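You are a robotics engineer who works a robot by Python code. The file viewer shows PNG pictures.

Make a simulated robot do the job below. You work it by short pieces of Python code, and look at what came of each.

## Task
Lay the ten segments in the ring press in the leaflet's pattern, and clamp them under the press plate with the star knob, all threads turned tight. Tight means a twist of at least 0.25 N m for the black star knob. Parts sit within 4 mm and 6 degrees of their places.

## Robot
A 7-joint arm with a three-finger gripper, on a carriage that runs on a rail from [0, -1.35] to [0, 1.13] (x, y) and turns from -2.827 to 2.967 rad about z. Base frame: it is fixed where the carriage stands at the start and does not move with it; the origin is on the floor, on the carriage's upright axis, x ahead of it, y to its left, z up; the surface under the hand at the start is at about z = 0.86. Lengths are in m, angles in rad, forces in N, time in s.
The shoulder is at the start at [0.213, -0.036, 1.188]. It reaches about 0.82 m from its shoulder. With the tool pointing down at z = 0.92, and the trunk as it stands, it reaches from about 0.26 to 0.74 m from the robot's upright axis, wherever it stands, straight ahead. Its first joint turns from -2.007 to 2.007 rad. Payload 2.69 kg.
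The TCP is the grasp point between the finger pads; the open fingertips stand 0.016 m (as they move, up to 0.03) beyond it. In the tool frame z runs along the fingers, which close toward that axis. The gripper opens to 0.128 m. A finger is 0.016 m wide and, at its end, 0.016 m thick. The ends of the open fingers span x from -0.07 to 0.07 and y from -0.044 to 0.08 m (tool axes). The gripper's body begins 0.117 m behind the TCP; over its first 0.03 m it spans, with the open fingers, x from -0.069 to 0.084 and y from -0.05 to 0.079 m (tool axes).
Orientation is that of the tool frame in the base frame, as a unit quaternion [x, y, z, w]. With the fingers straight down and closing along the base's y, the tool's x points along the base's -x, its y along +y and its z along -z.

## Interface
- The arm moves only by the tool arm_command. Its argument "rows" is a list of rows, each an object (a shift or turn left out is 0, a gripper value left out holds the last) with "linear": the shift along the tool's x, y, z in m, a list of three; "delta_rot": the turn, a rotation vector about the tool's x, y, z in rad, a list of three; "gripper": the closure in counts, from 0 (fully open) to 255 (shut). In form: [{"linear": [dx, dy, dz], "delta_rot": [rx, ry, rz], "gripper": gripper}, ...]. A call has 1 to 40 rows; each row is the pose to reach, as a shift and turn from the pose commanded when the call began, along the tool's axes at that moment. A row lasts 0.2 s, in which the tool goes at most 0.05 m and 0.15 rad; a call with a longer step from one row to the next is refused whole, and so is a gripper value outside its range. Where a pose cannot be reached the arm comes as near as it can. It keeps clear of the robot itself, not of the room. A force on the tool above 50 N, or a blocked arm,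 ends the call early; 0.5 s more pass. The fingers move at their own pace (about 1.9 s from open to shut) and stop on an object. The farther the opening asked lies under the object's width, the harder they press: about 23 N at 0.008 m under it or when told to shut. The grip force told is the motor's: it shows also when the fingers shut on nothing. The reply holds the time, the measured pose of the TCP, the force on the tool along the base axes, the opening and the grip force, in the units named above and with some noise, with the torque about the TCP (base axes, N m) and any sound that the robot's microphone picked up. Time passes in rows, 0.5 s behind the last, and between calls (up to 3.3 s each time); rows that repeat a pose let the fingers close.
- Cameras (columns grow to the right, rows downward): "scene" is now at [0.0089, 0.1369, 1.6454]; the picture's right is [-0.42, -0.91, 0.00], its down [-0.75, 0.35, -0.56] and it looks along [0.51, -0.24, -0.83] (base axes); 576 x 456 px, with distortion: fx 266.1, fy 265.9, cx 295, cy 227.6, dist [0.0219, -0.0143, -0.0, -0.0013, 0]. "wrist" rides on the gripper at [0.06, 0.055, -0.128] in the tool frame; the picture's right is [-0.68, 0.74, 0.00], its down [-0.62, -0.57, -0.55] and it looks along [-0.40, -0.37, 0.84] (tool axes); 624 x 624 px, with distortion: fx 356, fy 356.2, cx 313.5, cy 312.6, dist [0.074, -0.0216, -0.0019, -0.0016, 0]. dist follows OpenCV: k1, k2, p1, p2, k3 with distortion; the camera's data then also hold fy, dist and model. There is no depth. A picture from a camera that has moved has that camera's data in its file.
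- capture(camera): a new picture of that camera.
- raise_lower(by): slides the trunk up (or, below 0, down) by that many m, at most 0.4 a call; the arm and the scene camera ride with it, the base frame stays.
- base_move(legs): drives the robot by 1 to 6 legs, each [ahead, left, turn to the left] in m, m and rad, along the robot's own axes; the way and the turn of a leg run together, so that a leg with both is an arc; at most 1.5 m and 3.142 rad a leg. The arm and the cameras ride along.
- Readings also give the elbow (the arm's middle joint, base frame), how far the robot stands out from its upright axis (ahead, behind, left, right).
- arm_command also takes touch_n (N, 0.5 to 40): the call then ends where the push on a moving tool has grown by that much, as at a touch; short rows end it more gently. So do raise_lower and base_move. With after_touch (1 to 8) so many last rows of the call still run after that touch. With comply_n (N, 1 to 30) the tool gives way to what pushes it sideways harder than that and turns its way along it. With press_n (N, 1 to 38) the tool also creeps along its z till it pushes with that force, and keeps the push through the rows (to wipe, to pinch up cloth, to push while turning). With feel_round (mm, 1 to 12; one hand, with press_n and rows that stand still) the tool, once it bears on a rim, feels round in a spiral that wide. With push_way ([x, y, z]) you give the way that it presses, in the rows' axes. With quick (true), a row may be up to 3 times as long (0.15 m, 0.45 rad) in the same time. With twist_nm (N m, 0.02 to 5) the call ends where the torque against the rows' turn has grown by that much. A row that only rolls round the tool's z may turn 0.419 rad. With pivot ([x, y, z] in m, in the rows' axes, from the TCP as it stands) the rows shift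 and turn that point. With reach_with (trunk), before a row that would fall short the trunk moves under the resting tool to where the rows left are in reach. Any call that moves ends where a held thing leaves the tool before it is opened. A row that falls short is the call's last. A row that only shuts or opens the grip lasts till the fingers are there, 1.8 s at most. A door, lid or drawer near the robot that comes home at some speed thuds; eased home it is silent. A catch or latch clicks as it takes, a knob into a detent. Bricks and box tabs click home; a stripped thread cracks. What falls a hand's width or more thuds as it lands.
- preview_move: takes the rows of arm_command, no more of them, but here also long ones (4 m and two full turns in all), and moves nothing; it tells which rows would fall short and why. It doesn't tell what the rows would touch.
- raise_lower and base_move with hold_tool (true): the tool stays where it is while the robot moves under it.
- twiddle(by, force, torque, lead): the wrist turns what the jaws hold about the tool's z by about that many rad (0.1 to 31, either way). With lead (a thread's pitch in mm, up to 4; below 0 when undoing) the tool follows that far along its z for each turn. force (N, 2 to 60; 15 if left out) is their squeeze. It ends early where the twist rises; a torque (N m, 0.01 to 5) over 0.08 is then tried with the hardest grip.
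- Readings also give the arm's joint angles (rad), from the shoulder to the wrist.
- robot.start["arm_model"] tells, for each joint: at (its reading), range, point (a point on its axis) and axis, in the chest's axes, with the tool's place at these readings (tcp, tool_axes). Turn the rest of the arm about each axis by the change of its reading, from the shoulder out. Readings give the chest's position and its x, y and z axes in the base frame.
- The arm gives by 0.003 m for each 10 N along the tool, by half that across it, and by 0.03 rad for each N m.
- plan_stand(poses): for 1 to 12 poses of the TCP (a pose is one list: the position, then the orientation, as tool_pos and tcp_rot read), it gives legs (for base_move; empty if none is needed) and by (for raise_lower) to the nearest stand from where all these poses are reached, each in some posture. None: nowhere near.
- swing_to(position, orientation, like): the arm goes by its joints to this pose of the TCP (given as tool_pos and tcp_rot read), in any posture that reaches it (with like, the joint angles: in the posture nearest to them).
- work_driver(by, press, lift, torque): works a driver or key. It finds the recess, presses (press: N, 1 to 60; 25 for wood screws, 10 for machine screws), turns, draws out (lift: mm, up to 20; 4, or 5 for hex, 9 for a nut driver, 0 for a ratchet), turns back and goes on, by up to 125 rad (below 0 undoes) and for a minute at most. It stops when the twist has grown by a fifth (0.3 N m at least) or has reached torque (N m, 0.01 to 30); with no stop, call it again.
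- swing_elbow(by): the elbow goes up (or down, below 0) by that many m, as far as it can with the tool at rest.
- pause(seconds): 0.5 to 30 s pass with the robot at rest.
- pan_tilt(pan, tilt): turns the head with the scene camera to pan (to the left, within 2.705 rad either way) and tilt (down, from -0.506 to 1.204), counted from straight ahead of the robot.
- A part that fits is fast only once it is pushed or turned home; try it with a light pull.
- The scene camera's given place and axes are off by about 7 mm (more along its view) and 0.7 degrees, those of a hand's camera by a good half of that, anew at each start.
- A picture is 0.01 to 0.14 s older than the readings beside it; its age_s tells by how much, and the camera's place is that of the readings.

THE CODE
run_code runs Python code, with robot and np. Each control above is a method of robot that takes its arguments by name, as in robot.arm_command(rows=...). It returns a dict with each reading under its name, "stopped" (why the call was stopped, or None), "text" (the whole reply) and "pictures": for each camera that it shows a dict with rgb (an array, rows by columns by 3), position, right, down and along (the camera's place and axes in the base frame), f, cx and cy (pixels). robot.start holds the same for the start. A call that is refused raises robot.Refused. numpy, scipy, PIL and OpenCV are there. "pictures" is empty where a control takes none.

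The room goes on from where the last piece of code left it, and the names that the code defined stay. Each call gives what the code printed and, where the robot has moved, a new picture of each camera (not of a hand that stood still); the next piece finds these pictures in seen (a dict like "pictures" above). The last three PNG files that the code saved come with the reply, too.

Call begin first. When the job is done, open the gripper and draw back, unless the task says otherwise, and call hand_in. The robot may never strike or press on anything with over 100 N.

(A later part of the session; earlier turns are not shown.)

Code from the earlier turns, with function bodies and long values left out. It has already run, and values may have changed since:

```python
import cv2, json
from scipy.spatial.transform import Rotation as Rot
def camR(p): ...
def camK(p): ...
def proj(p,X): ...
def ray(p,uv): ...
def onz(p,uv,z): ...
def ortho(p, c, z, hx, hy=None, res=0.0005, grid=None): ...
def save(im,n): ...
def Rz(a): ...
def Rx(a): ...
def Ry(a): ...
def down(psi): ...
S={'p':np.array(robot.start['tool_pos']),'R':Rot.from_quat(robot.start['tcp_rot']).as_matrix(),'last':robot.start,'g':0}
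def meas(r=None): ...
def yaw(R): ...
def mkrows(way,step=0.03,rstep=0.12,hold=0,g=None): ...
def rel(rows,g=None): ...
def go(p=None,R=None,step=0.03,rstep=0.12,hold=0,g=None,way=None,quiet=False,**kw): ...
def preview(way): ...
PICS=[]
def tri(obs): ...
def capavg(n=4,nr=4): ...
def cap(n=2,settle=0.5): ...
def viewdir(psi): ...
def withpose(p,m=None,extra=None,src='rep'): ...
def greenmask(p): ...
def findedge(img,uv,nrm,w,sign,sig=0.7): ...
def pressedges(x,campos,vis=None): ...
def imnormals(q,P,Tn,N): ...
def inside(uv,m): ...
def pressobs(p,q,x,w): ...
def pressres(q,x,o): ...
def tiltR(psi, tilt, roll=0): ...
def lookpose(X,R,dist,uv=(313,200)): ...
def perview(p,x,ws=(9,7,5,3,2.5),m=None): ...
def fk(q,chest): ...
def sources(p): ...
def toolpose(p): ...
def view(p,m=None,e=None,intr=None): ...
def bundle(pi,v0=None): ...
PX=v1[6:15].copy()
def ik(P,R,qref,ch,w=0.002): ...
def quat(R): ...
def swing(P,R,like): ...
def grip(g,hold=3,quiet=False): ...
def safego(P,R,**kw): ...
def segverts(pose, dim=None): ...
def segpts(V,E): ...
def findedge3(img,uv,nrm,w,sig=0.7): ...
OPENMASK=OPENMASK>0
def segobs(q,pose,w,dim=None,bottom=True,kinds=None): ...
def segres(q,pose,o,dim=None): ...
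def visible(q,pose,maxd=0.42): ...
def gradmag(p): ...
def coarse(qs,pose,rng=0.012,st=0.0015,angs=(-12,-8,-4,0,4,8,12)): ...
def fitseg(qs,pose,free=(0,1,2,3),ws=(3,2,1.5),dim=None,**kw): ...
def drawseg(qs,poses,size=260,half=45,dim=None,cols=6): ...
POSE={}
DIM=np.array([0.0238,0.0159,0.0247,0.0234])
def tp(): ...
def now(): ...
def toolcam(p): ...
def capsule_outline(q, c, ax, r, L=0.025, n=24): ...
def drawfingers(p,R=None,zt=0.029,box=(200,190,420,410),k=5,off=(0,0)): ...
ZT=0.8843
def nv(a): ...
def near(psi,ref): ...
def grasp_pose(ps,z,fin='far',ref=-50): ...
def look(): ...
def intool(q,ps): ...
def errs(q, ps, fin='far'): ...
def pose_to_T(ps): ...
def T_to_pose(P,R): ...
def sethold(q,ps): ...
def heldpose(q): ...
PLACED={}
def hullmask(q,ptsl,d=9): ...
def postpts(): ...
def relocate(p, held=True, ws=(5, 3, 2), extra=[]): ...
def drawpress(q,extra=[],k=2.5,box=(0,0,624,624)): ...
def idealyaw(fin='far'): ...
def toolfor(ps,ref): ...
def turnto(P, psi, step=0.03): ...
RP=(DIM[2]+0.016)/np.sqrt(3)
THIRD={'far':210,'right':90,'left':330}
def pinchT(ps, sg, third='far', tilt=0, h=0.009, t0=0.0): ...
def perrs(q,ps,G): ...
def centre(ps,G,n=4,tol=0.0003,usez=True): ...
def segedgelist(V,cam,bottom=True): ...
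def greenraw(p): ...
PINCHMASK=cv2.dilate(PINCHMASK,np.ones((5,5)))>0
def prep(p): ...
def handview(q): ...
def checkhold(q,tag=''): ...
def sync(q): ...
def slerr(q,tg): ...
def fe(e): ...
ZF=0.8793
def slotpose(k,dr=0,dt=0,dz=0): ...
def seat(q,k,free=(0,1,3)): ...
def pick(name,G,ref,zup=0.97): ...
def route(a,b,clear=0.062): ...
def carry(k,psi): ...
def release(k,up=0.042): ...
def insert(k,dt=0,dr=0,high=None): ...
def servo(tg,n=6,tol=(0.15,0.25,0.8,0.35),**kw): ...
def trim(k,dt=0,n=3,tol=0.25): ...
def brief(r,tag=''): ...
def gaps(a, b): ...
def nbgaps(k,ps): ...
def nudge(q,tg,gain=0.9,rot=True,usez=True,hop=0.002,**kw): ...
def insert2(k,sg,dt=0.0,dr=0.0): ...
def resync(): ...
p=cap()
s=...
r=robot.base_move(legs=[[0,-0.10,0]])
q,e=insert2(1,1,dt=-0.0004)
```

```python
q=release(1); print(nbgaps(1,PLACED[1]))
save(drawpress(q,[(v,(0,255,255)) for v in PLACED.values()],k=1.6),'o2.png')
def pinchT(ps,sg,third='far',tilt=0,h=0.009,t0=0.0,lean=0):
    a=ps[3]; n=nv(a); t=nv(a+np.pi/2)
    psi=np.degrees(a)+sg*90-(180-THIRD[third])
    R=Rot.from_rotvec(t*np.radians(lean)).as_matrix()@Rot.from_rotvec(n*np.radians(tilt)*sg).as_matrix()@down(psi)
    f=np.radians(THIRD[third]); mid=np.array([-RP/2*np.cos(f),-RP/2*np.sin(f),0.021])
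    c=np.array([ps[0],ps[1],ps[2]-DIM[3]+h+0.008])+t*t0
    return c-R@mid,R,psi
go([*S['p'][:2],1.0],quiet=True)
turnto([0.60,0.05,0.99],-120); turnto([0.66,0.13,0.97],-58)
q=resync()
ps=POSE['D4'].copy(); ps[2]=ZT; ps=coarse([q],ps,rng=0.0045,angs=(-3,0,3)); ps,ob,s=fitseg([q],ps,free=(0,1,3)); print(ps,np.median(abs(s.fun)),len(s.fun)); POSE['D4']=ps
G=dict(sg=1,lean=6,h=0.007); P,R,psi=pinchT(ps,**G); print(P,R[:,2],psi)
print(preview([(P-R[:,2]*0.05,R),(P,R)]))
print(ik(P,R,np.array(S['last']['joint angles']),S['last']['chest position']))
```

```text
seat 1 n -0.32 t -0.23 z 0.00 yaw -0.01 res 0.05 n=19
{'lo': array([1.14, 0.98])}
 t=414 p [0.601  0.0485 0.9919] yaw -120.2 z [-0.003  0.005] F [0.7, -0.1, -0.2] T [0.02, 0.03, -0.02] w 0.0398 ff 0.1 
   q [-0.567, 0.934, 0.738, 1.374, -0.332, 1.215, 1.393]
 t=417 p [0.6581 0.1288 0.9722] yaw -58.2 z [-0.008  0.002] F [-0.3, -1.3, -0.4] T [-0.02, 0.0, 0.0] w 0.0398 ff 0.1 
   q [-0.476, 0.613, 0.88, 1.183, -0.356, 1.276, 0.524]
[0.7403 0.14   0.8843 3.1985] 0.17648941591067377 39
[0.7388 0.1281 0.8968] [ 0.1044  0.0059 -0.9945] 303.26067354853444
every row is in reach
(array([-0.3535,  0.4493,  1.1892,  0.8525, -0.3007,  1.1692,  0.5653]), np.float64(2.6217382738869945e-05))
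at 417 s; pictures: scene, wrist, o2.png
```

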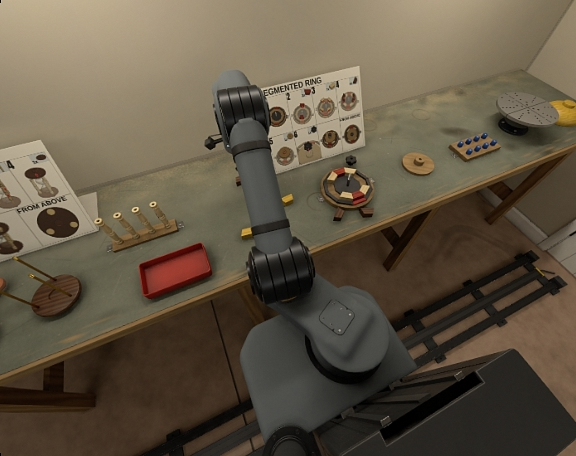

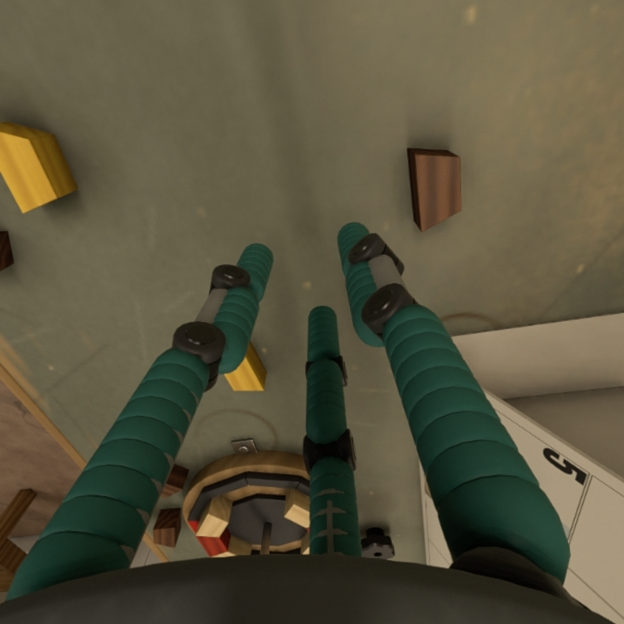

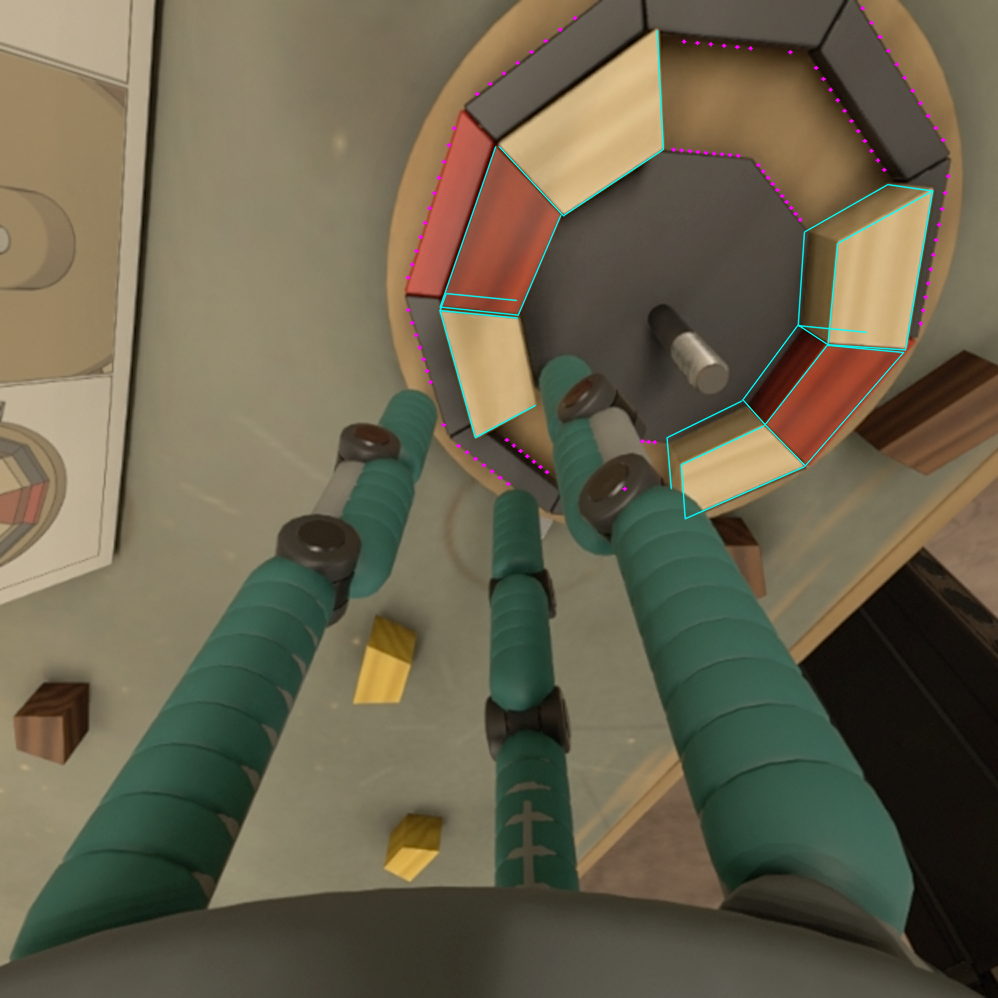

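```python
G=dict(sg=1,lean=4,h=0.008); P,R,psi=pinchT(ps,**G)
print(preview([(P-R[:,2]*0.04,R),(P,R)]))
grip(169,quiet=True,hold=1)
safego(P-R[:,2]*0.04,R,step=0.02); print(S['last']['joint angles'])
q=resync(); ps,ob,s=fitseg([q],ps,free=(0,1,3)); print(ps,np.median(abs(s.fun)),len(s.fun))
P,R,psi=pinchT(ps,**G); r=go(way=[(P-R[:,2]*0.025,R),(P,R)],step=0.004,touch_n=4)
assert not r['stopped']
q,ps,e=centre(ps,G,n=3,tol=0.0004); qa,pa=q,ps
grip(186,hold=1,quiet=True); r=grip(203,hold=4)
q=resync(); pb,ob,s=fitseg([handview(q)],np.r_[ps,0,0],free=(0,1,3,4,5),ws=(4,3,2),kinds=('sil','in')); print(pb,np.median(abs(s.fun)),S['last']['mean force'])
go(S['p']+[0,0,0.005],step=0.002); q2=resync()
save(drawseg([qa,q,q2],[pa,pb,pb+[0,0,0.005,0,0,0]],size=600,half=75),'o1.png')
```

```text
every row is in reach
 t=420 p [0.7364 0.1287 0.9372] yaw -56.6 z [0.072 0.007] F [-0.3, 0.1, -0.9] T [0.02, -0.05, 0.03] w 0.0426 ff 0.0 
[-0.284, 0.358, 1.143, 0.771, -0.374, 1.365, 0.522]
[0.7413 0.1403 0.8843 3.2003] 0.3555747420887793 31
 t=423 p [0.7398 0.1284 0.8976] yaw -56.6 z [0.073 0.009] F [-0.3, -0.1, -1.0] T [-0.05, 0.01, -0.01] w 0.0426 ff 0.0 
 centre [0.7408 0.1403] 183.2 res 0.27 n=39 err n -0.28 t -0.32 yaw 0.17 z 0.70
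grip 203 t=425 p [0.7396 0.1288 0.8978] yaw -56.6 z [0.073 0.009] F [0.1, -0.3, 1.3] T [0.01, 0.02, -0.01] w 0.0313 ff 11.1 
[ 0.7404  0.1406  0.8843  3.214  -0.1472 -0.1177] 0.1487364633165009 [0.1, 0.45, 0.21]
 t=427 p [0.7396 0.1283 0.9039] yaw -56.6 z [0.073 0.009] F [-0.5, 0.0, 0.3] T [0.0, -0.02, 0.01] w 0.0313 ff 10.9
at 427 s; pictures: scene, wrist, o1.png
```

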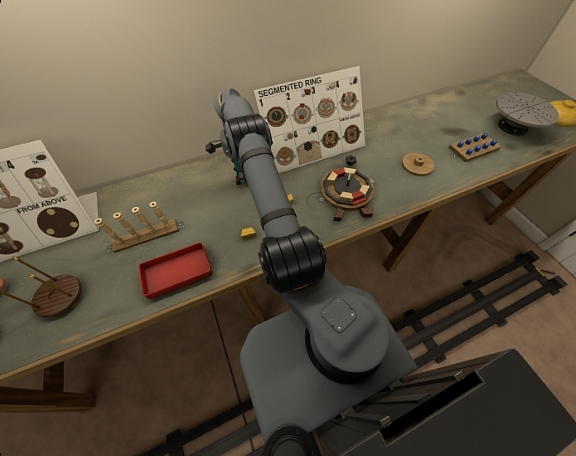

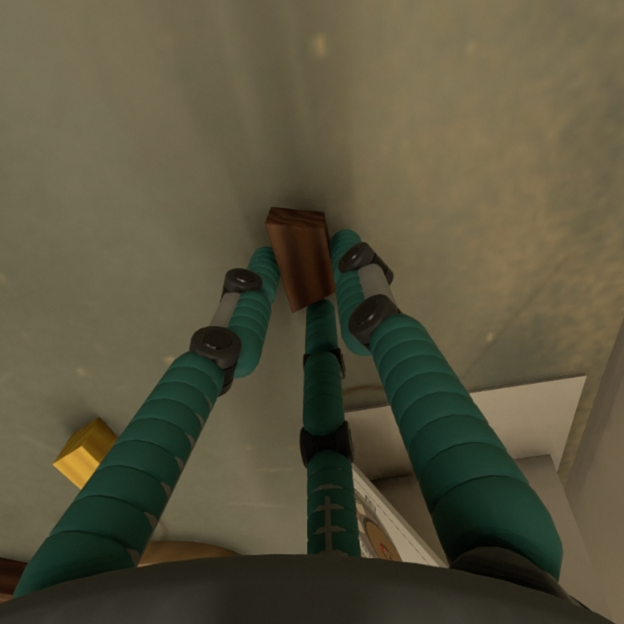

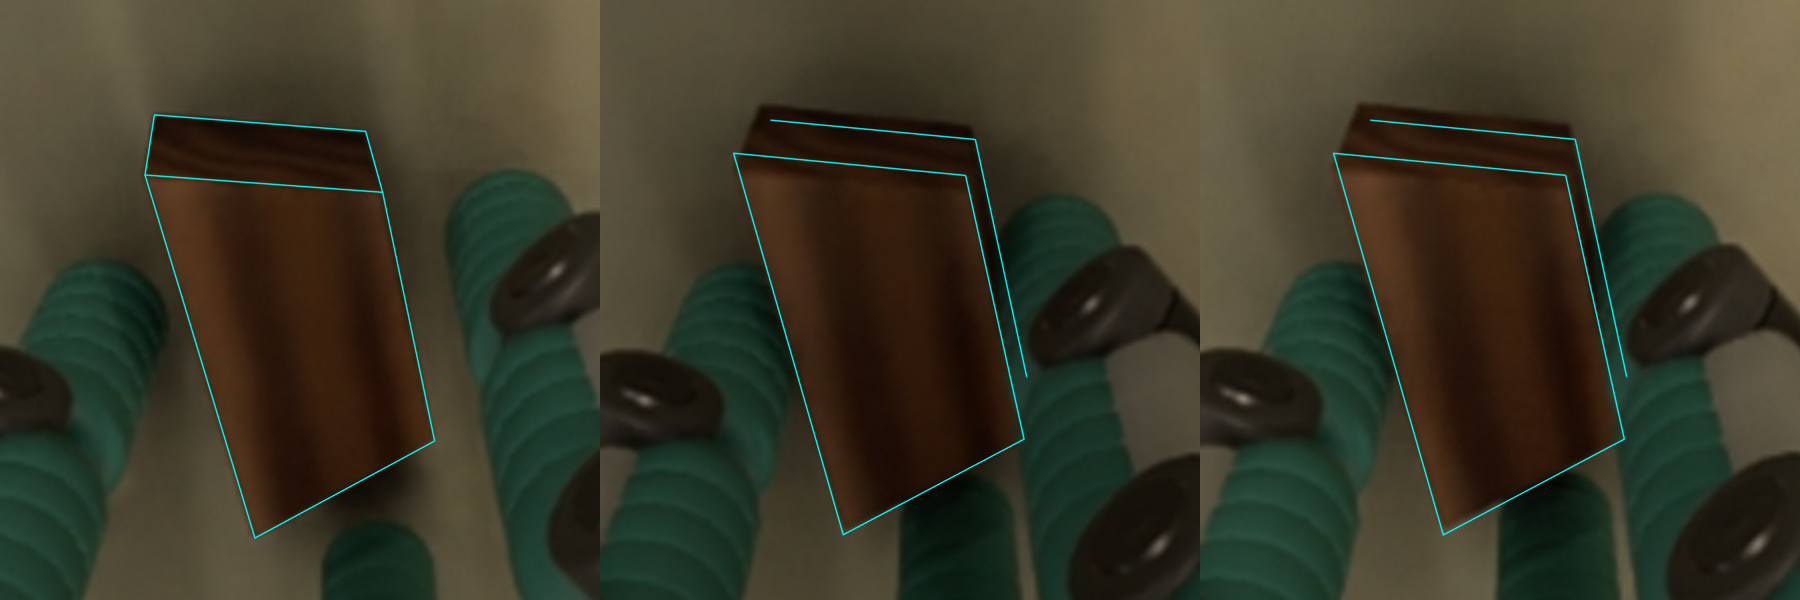

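```python
grip(210,hold=2)
# in-hand pose: square to the fingers
Pn,Rn,_=pinchT(np.array([0,0,ZT,0.]),1,h=0.008); S['hold']=(Rn.T@(np.array([0,0,ZT])-Pn),Rn.T)
ph=checkhold(q2); sethold(q2,ph)
def setdown(xy,a,psi_ref,name):
    tg=np.array([xy[0],xy[1],ZT,np.radians(a)]); P,R=toolfor(tg,0)
    turnto([P[0],P[1],S['p'][2]],near(yaw(R),psi_ref),step=0.02)
    q=resync(); checkhold(q); safego(P+[0,0,0.005],R,step=0.01,quiet=True)
    q=resync(); r=go(P-[0,0,0.004],R,step=0.001,touch_n=3,quiet=True)
    q=resync(); ph=heldpose(q); print(' down at',ph)
    grip(172,hold=2,quiet=True); go(S['p']+[0,0,0.05],step=0.01,quiet=True)
    q=resync(); ps=np.r_[ph[:2],ZT,ph[3]]; ps,ob,s=fitseg([q],ps,free=(0,1,3)); POSE[name]=ps; print(' staged',ps[:2],np.degrees(ps[3]),np.median(abs(s.fun)))
    return q
safego([0.66,0.13,0.912],down(-57),step=0.015)
safego([0.62,0.12,0.94],down(-57),step=0.015,quiet=True); S['psi']=-57
q=setdown((0.51,-0.035),72,-168,'D4')
```

```text
grip 210 t=428 p [0.7397 0.1283 0.9038] yaw -56.6 z [0.073 0.009] F [0.4, -0.4, -0.1] T [0.0, -0.03, -0.03] w 0.0308 ff 21.4 
 hold  dn -0.00 dt 1.31 dyaw -0.81 res 0.15 n=18 w 0.0308 ff 21.4
 t=430 p [0.6602 0.1292 0.9127] yaw -57.1 z [-0.004 -0.003] F [0.2, -0.5, -0.3] T [-0.02, -0.01, 0.01] w 0.0308 ff 22.2 
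 t=435 p [ 0.499  -0.0337  0.9412] yaw -167.1 z [0.002 0.   ] F [-0.6, -0.5, 0.4] T [0.03, -0.02, 0.01] w 0.0308 ff 22.0 
   q [-0.675, 1.344, 0.721, 1.648, -0.237, 0.901, 2.011]
 hold  dn -0.03 dt -0.09 dyaw 1.03 res 0.14 n=19 w 0.0308 ff 22.4
!! t=440 p [ 0.5    -0.0318  0.897 ] yaw -167.4 z [-0.002 -0.002] F [0.0, -0.6, 1.2] T [-0.05, 0.02, 0.0] w 0.0308 ff 21.7 STOP: stopped in row 8: the force on the tool changed by as much as was asked; th
 down at [ 0.5108 -0.0347  0.884   1.2531 -0.002   0.0007]
 staged [ 0.5105 -0.0352] 72.49521183936454 0.1864918077025781
at 443 s; pictures: scene, wrist
```

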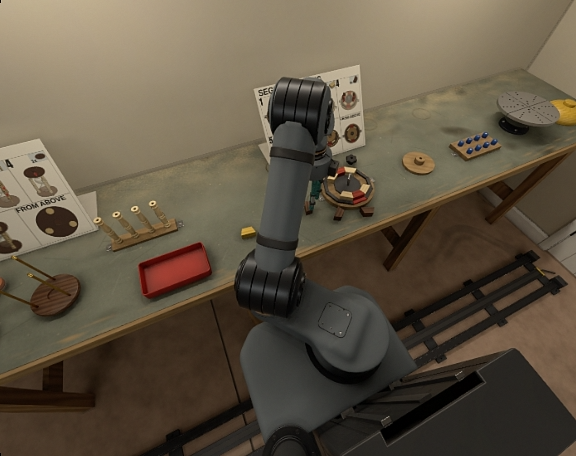

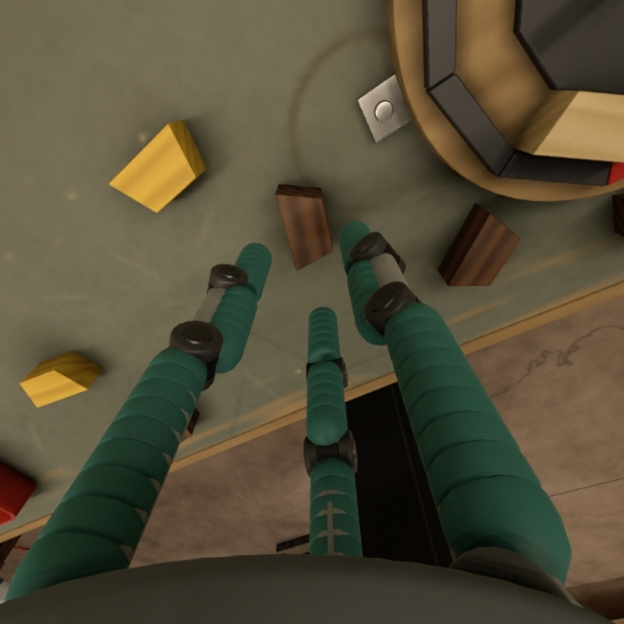

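```python
def repose(P=None,R=None,qref=None):
    P=S['p'] if P is None else np.array(P); R=S['R'] if R is None else R
    r=S['last']; q0=np.array(r['joint angles']); ch=r['chest position']
    if qref is None:
        b=-np.arctan2(P[1]-ch[1],P[0]-ch[0]-0.06); qref=q0.copy(); qref[0]=b; qref[1]=0
    q1,err=ik(P,R,qref,ch); path=[fk(q0+(q1-q0)*t,ch)[0] for t in np.linspace(0,1,11)]
    dev=max(np.linalg.norm(p-(path[0]+(path[-1]-path[0])*t)) for p,t in zip(path,np.linspace(0,1,11))); print('repose',q1,'err %.4f dev %.3f zmin %.3f'%(err,dev,min(p[2] for p in path)))
    assert err<0.001 and dev<0.07 and min(p[2] for p in path)>0.99
    return swing(P,R,q1)
go([*S['p'][:2],1.06],quiet=True); turnto([0.52,0.08,1.06],-60)
r=robot.raise_lower(by=-0.04); S['last']=r
r=robot.base_move(legs=[[0,-0.12,0]]); S['last']=r; brief(r); print(r['joint angles'],r['chest position'])
q=resync(); repose(); q=resync()
pick('D3',dict(sg=-1),21,zup=0.97)
```

```text
t=448 p [0.5193 0.0812 1.0591] yaw -59.6 z [-0.001  0.003] F [0.2, -0.2, 0.1] T [-0.01, 0.04, 0.01] w 0.0415 ff 0.1 
   q [-0.548, 0.906, 0.344, 1.766, -0.332, 1.213, 0.347]
 t=450 p [ 0.5199 -0.0406  1.0189] yaw -59.7 z [-0.001  0.003] F [0.3, -0.3, -0.3] T [-0.01, 0.0, 0.01] w 0.0415 ff 0.0 
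[-0.604, 0.977, 0.367, 1.731, -0.335, 1.227, 0.328] [-0.001, -0.0009, 1.1303]
repose [ 0.0339  0.0802  0.2107  1.9684 -0.3028  1.1295  0.6194] err 0.0000 dev 0.012 zmin 1.018
 t=453 p [ 0.5195 -0.0402  1.0188] yaw -59.7 z [-0.001  0.003] F [0.3, 0.3, 0.1] T [-0.03, 0.0, -0.02] w 0.0415 ff 0.1 
[0.002, 0.131, 0.209, 1.976, -0.3, 1.121, 0.606] [-0.001, -0.0005, 1.1304]
pick D3 [0.4335 0.149  0.8989] psi 20.8
 t=456 p [0.4345 0.1483 1.0185] yaw 21.0 z [-0.001 -0.004] F [-0.7, -0.5, -0.1] T [-0.02, 0.01, -0.01] w 0.0415 ff 0.2 
   q [-0.213, -0.274, 0.035, 2.21, -0.286, 1.051, -0.157]
 far look [0.4218 0.1518] 81.9 res 0.14 n=23
 near look [0.4215 0.151 ] res 0.12 n=23 [0.0006 0.0006 0.1913 0.0223]
 centre [0.4215 0.1511] 80.8 res 0.15 n=18 err n -0.37 t -0.98 yaw 0.63 z 0.59
 centre [0.4213 0.151 ] 81.2 res 0.14 n=18 err n -0.19 t -0.10 yaw -0.19 z -1.10
 centre [0.4218 0.1506] 80.7 res 0.16 n=16 err n 0.95 t -0.44 yaw 0.37 z 1.00
 centre [0.421  0.1506] 81.1 res 0.11 n=17 err n 0.01 t 0.08 yaw -0.62 z 0.04
grip 207 t=468 p [0.4324 0.1481 0.9   ] yaw 20.5 z [0.002 0.002] F [-0.2, -0.2, -0.7] T [0.04, -0.03, 0.0] w 0.0312 ff 13.8 
 gripped [0.4213 0.1509] 80.1 res 0.12 n=16 [-0.0003  0.0003  0.3583  0.    ]
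 hold up dn -0.36 dt -0.14 dyaw 1.39 res 0.26 n=14 w 0.0312 ff 13.5
at 469 s; pictures: scene, wrist, o1.png
```

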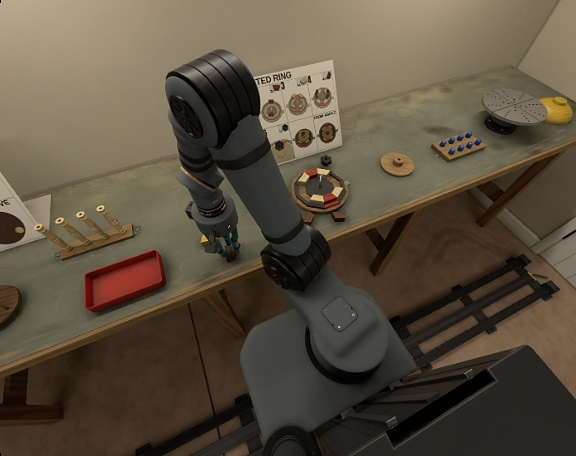

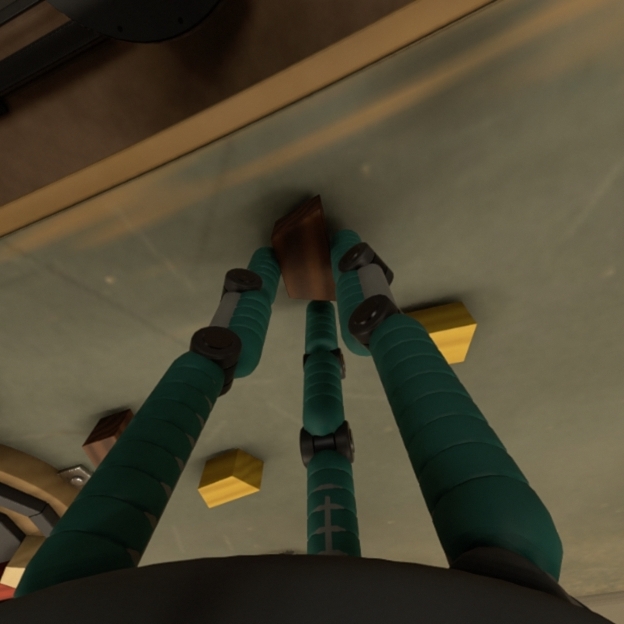

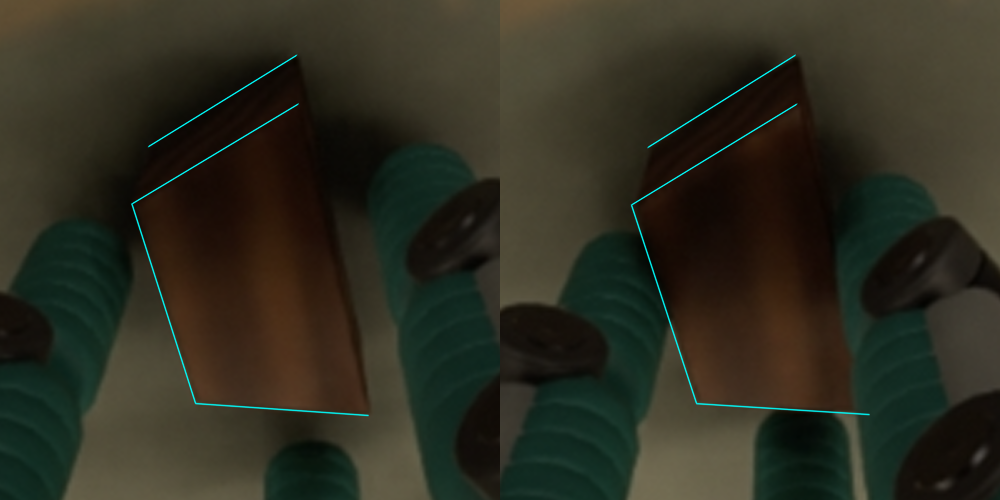

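```python
def cap(n=4,settle=0.5):
    if settle: S['last']=robot.pause(seconds=settle)
    ims=[]
    for i in range(n):
        p=robot.capture(camera='wrist')['pictures']['wrist']; ims.append(p['rgb'].astype(np.float32))
    p['avg']=np.mean(ims,0); p['rgb']=np.clip(p['avg']+0.5,0,255).astype(np.uint8)
    r=S['last']; p['tp'],p['tR']=meas(r); p['cp'],p['cR']=S['p'].copy(),S['R'].copy(); p['q']=np.array(r['joint angles']); p['w']=r['grip_width']; p['cam']='wrist'; p['chest']=r['chest position']
    p['rp']=np.array(p['position']); p['rR']=camR(p).T
    PICS.append(p); del PICS[:-30]; return p
def prep(p):
    if 'fl' not in p:
        p['fl']=p.get('avg',p['rgb']).astype(np.float32); m=greenmask(p)
        if p['w']>0.12: m=m|OPENMASK
        if 0.028<p['w']<0.034: m=m|PINCHMASK
        p['gm']=m
    return p
GTH=[2.2]
def segobs(q,pose,w,dim=None,bottom=True,kinds=None):
    V=segverts(pose,dim); E=segedgelist(V,q['position'],bottom)
    if kinds: E=[e for e in E if e[2] in kinds]
    P,T,K=segpts(V,E)
    uv=proj(q,P); t=proj(q,P+1e-4*T)-uv; t/=np.linalg.norm(t,axis=1,keepdims=True)+1e-12; n=np.stack([-t[:,1],t[:,0]],1)
    d,g=findedge3(q['fl'],uv,n,w); ok=(g>GTH[0])&inside(uv,q['gm'])
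    return uv+d[:,None]*n,n,ok,E,K,g
def segres(q,pose,o,dim=None):
    uv,n,ok,E,K,g=o; P=segpts(segverts(pose,dim),E)[0]
    return (((proj(q,P)-uv)*n).sum(1)*np.clip(g/8,0.3,1))[ok]
def segpts(V,E):
    P=[];T=[];K=[]
    for i,j,k in E:
        fr=np.linspace(0.12,0.88,12 if k!='vert' and (i%4)%2==0 else (9 if k!='vert' else 4))
        P.append(V[i]+fr[:,None]*(V[j]-V[i])); T.append(np.tile((V[j]-V[i])/np.linalg.norm(V[j]-V[i]),(len(fr),1))); K+=[k]*len(fr)
    return np.vstack(P),np.vstack(T),np.array(K)
def holdfit(q,tag=''):
    p0=heldpose(q); ps,ob,s=fitseg([handview(q)],p0,free=(0,1,3),ws=(2.5,1.5))
    d=ps-p0; print(' holdfit',tag,'dn %.2f dt %.2f dyaw %.2f res %.2f n=%d'%(np.dot(d[:3],nv(ps[3]))*1e3,np.dot(d[:3],nv(ps[3]+np.pi/2))*1e3,np.degrees(d[3]),np.median(abs(s.fun)),len(s.fun))); return ps
def bright(im): return np.clip(255*(im/255.)**0.6,0,255).astype(np.uint8)
qs=[];pss=[]
go([*S['p'][:2],0.95],step=0.02,quiet=True)
for xy,psi in(((0.45,0.12),21),((0.47,0.06),48)):
    turnto([*xy,0.955],psi); q=resync(); checkhold(q); qs.append(q); pss.append(holdfit(q))
save(bright(drawseg(qs,pss,size=600,half=70)),'o1.png')
```

```text
t=471 p [0.4488 0.1194 0.9568] yaw 21.0 z [0.002 0.   ] F [0.0, 0.3, 0.6] T [-0.02, -0.01, 0.01] w 0.0312 ff 13.6 
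   q [-0.145, -0.25, 0.194, 2.334, -0.183, 0.71, -0.157]
 hold  dn 0.05 dt -0.16 dyaw 0.48 res 0.16 n=30 w 0.0312 ff 13.3
 holdfit  dn 0.09 dt -0.20 dyaw 0.65 res 0.17 n=43
 t=473 p [0.4693 0.0605 0.9562] yaw 48.1 z [-0.001  0.002] F [1.1, 0.2, 0.2] T [0.02, 0.0, -0.04] w 0.0312 ff 13.2 
   q [0.061, -0.328, 0.225, 2.292, -0.183, 0.724, -0.764]
 hold  dn 0.09 dt -0.15 dyaw 0.45 res 0.20 n=30 w 0.0312 ff 13.9
 holdfit  dn 0.12 dt -0.19 dyaw 0.64 res 0.18 n=42
at 474 s; pictures: scene, wrist, o1.png
```

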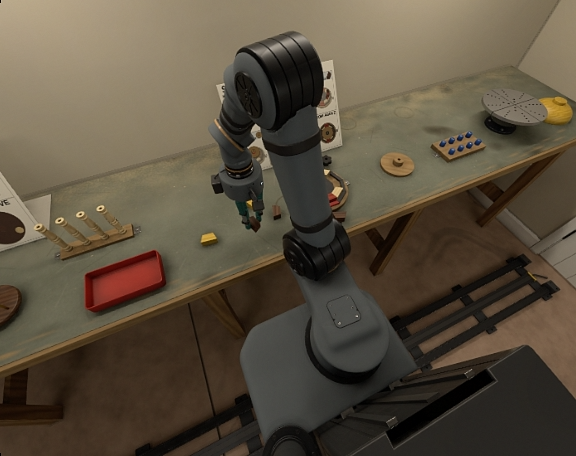

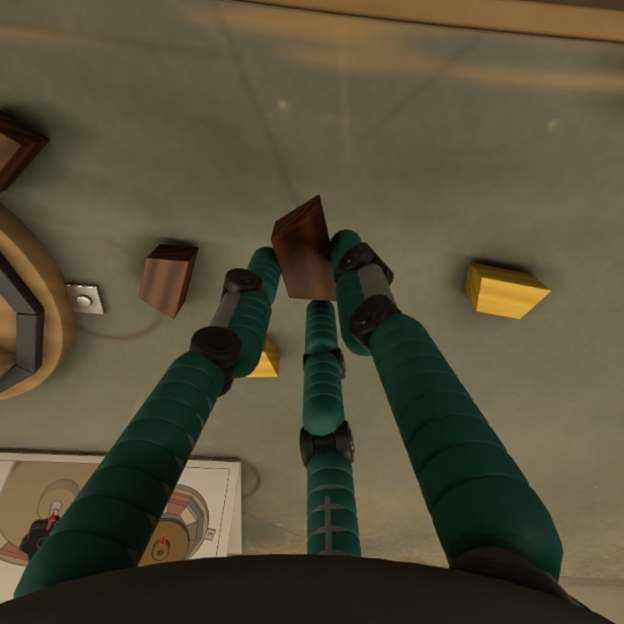

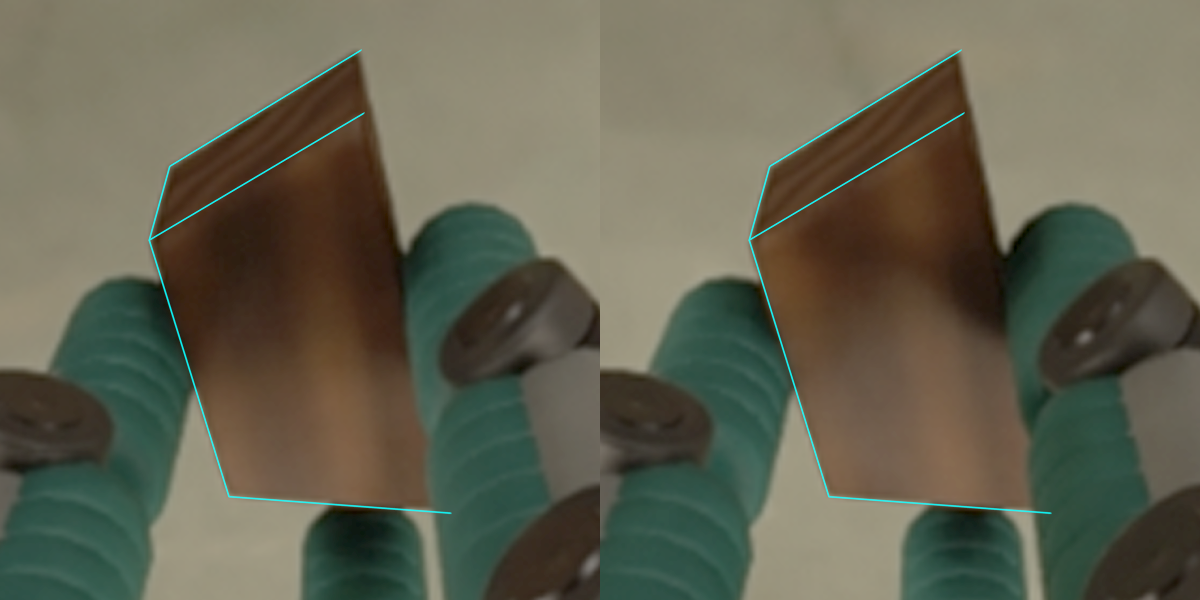

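```python
sethold(qs[-1],pss[-1])
print(nbgaps(3,slotpose(3)))
carry(3,48)
q,e=insert2(3,-1,dt=0.0002)
```

```text
{'hi': array([1.17, 0.85])}
carry to 3 [ 0.5318 -0.1477  0.9173] psi 47.8
 t=477 p [ 0.533  -0.1488  0.9553] yaw 48.0 z [ 0.002 -0.005] F [0.5, 0.0, 0.6] T [-0.01, 0.02, 0.02] w 0.0312 ff 14.0 
   q [0.435, -0.197, 0.433, 1.941, -0.243, 0.892, -1.306]
 hold carried dn -0.08 dt 0.13 dyaw -0.58 res 0.21 n=31 w 0.0312 ff 13.8
  n -1.00 t -0.85 z 37.52 yaw 0.22 tilt 0.07 0.55
  servo n -1.02 t 0.72 z 9.53 yaw 0.21 tilt 0.07 0.55 res 0.18 n=93 [ 0.   0.5  0.4 -0.1  0.   0.3]
  servo n -0.18 t -0.30 z 1.62 yaw -0.10 tilt 0.27 0.34 res 0.23 n=94 [ 0.1  0.2  0.4 -0.1  0.2 -0.2]
  servo n 0.13 t 0.13 z -0.00 yaw -0.09 tilt 0.27 0.31 res 0.21 n=92 [ 0.2  0.4  1.1 -0.2  0.1 -0.1]
  servo n 0.11 t -1.45 z -0.46 yaw -0.06 tilt 0.25 0.31 res 0.32 n=96 [ 0.4 -0.3  0.9 -0.1  0.4  0. ]
  servo n 0.17 t -1.43 z -0.22 yaw -0.07 tilt 0.26 0.31 res 0.40 n=99 [ 0.5 -0.3  0.9 -0.1  0.5 -0.1]
  servo n 0.15 t 0.27 z -0.16 yaw -0.12 tilt 0.30 0.31 res 0.42 n=102 [ 0.4 -0.1  0.7 -0.   0.5 -1. ]
 gaps {'hi': array([0.96, 0.58])}
!! t=489 p [ 0.5307 -0.1478  0.9176] yaw 47.8 z [-0.003 -0.003] F [0.0, 0.2, 0.0] T [0.03, 0.02, 0.0] w 0.0312 ff 13.6 STOP: stopped in row 13: the force on the tool changed by as much as was asked; t
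 down n 0.79 t -0.36 z 0.31 yaw -0.12 tilt 0.39 0.32 [-0.12, -0.36, 0.21] {'hi': array([1.99, 1.61])}
 hold  dn -0.02 dt -0.05 dyaw 0.78 res 0.11 n=33 w 0.0312 ff 14.0
at 490 s; pictures: scene, wrist, o2.png
```

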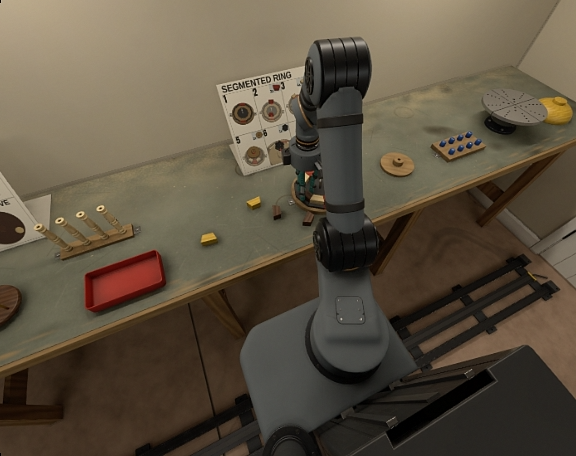

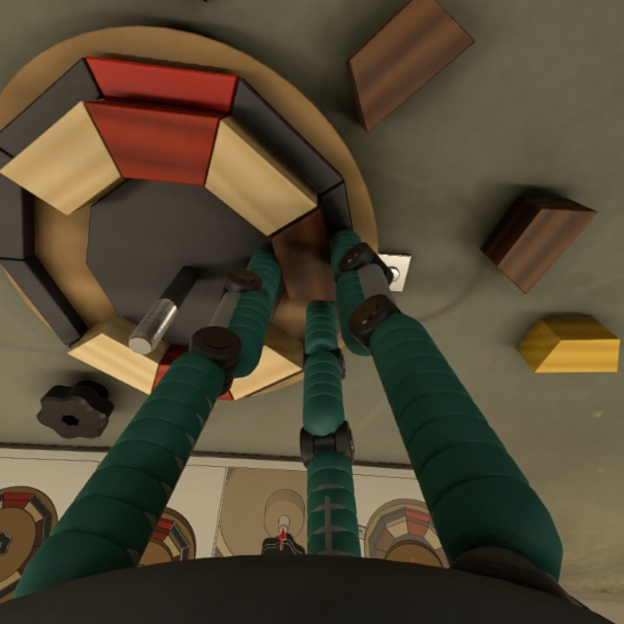

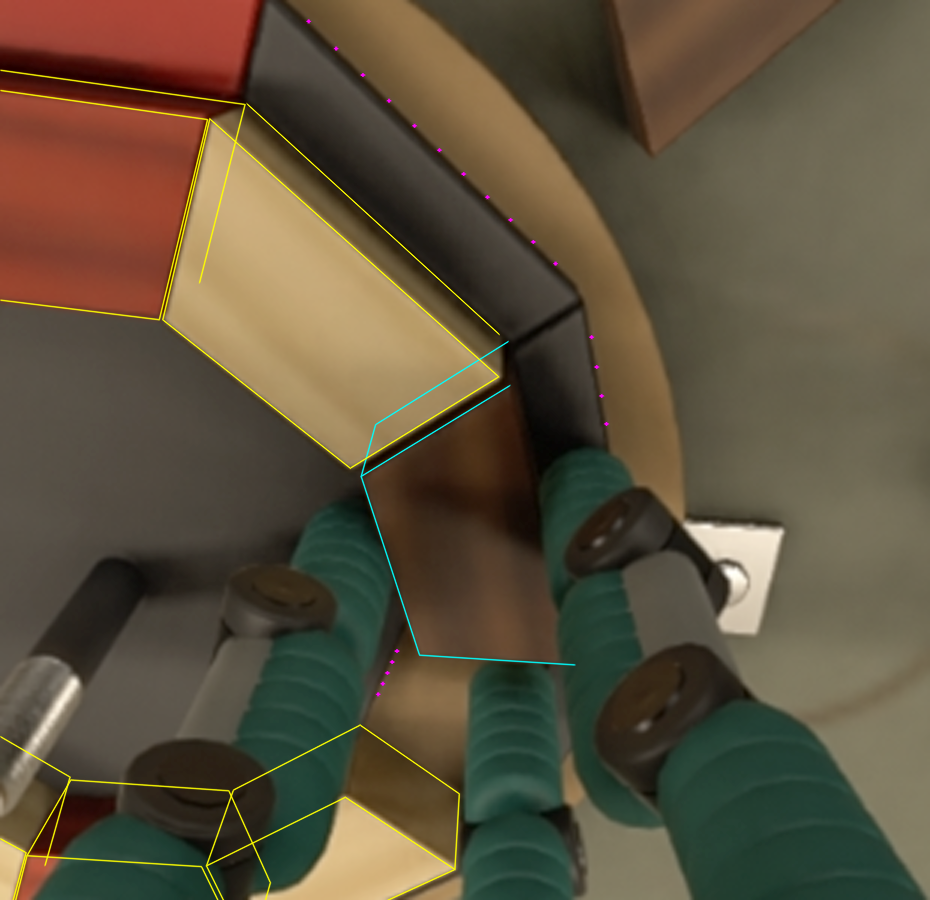

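```python
def trim(k,dt=0,dr=0,n=3,tol=0.25):
    for i in range(n+1):
        q=relocate(cap()); sync(q); e=slerr(q,slotpose(k,dr,dt)); print('  trim',fe(e),S['last']['mean force'],nbgaps(k,heldpose(q)))
        if (abs(e[1])<tol and abs(e[0])<0.45) or i==n: break
        a=slotpose(k)[3]; d=-np.clip(e[1],-2.5,2.5)*1e-3*nv(a+np.pi/2)*0.75-e[0]*1e-3*nv(a)*0.6; p0=S['p'].copy()
        r=go(way=[(p0+[0,0,0.002],S['R']),(p0+d+[0,0,0.002],S['R']),(p0+d+[0,0,-0.002],S['R'])],step=0.0007,touch_n=3,quiet=True)
    return q,e
q,e=trim(3,dt=0.0007,dr=0.0001)
save(drawpress(q,[(heldpose(q),(0,255,255))],k=3,box=(150,80,460,380)),'o2.png')
```

```text
trim n 0.68 t -1.10 z 0.34 yaw -0.09 tilt 0.39 0.32 [-0.12, -0.45, -0.23] {'hi': array([2.02, 1.65])}
!! t=493 p [ 0.532  -0.1487  0.9173] yaw 47.8 z [-0.002 -0.001] F [-0.5, 0.3, 0.8] T [0.01, 0.0, 0.04] w 0.0312 ff 13.6 STOP: stopped in row 10: the force on the tool changed by as much as was asked; t
  trim n 0.56 t 0.34 z 0.35 yaw -0.15 tilt 0.31 0.22 [-0.28, -0.19, 0.9] {'hi': array([0.58, 0.18])}
!! t=496 p [ 0.5303 -0.147   0.9164] yaw 47.8 z [-0.002 -0.001] F [0.3, 0.0, -0.8] T [-0.04, -0.01, 0.02] w 0.0312 ff 13.6 STOP: stopped in row 9: the force on the tool changed by as much as was asked; th
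  trim n -0.15 t -0.25 z 0.25 yaw -0.09 tilt 0.30 0.27 [0.21, -0.11, 0.15] {'hi': array([0.91, 0.54])}
at 496 s; pictures: scene, wrist, o2.png
```

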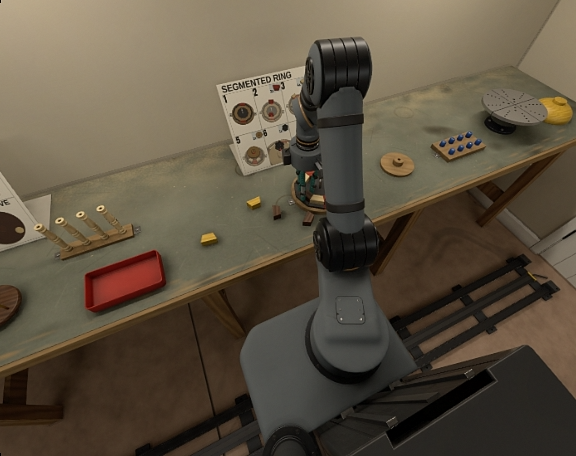

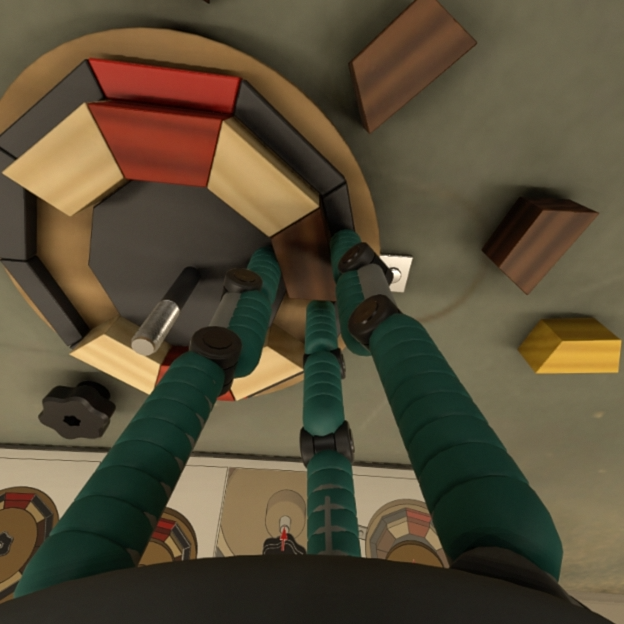

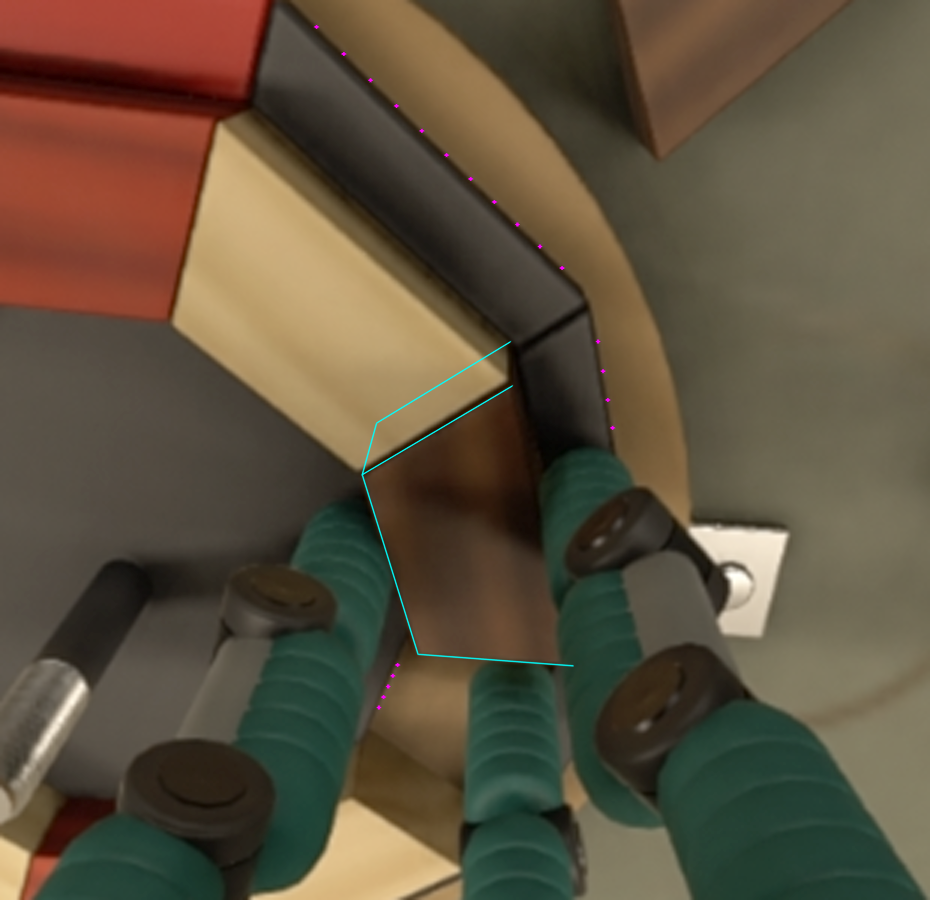

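```python
q=release(3); print(nbgaps(3,PLACED[3]),nbgaps(2,slotpose(2)))
go([*S['p'][:2],1.0],quiet=True); turnto([0.45,-0.20,1.0],-81); grip(120,quiet=True)
q=relocate(cap(),held=False); sync(q)
for k in('D1','D2'):
    ps=POSE[k].copy(); ps[2]=ZT; ps,ob,s=fitseg([q],ps,free=(0,1,3)); print(k,ps[:2],np.degrees(ps[3]),np.median(abs(s.fun)),len(s.fun))
im=ortho(q,[0.47,-0.2],ZF,0.09,0.12,0.0002)
def o2p(X,c,hx,hy,res): return (int(round((c[1]+hy-X[1])/res)),int(round((c[0]+hx-X[0])/res)))
for a in np.arange(0,6.28,0.05): cv2.circle(im,o2p(PX[:2]+0.098*nv(a)[:2],[0.47,-0.2],0.09,0.12,0.0002),1,(0,255,255),-1)
save(im,'o1.png')
```

```text
seat 3 n -0.14 t 1.08 z 0.00 yaw 0.55 res 0.23 n=33
{'hi': array([-0.08, -0.16])} {'lo': array([1.09, 0.85]), 'hi': array([2.14, 1.65])}
 t=506 p [ 0.45   -0.2003  1.0003] yaw -81.1 z [0.003 0.   ] F [0.1, 0.8, -0.4] T [0.03, 0.01, -0.01] w 0.0401 ff 0.2 
   q [0.257, 0.337, 0.185, 2.107, -0.258, 0.986, 0.559]
D1 [ 0.4418 -0.1188] 43.336567513886735 0.10214595754502448 24
D2 [ 0.4096 -0.2158] -21.457874586520674 0.10772517296185823 69
at 507 s; pictures: scene, wrist, o1.png
```

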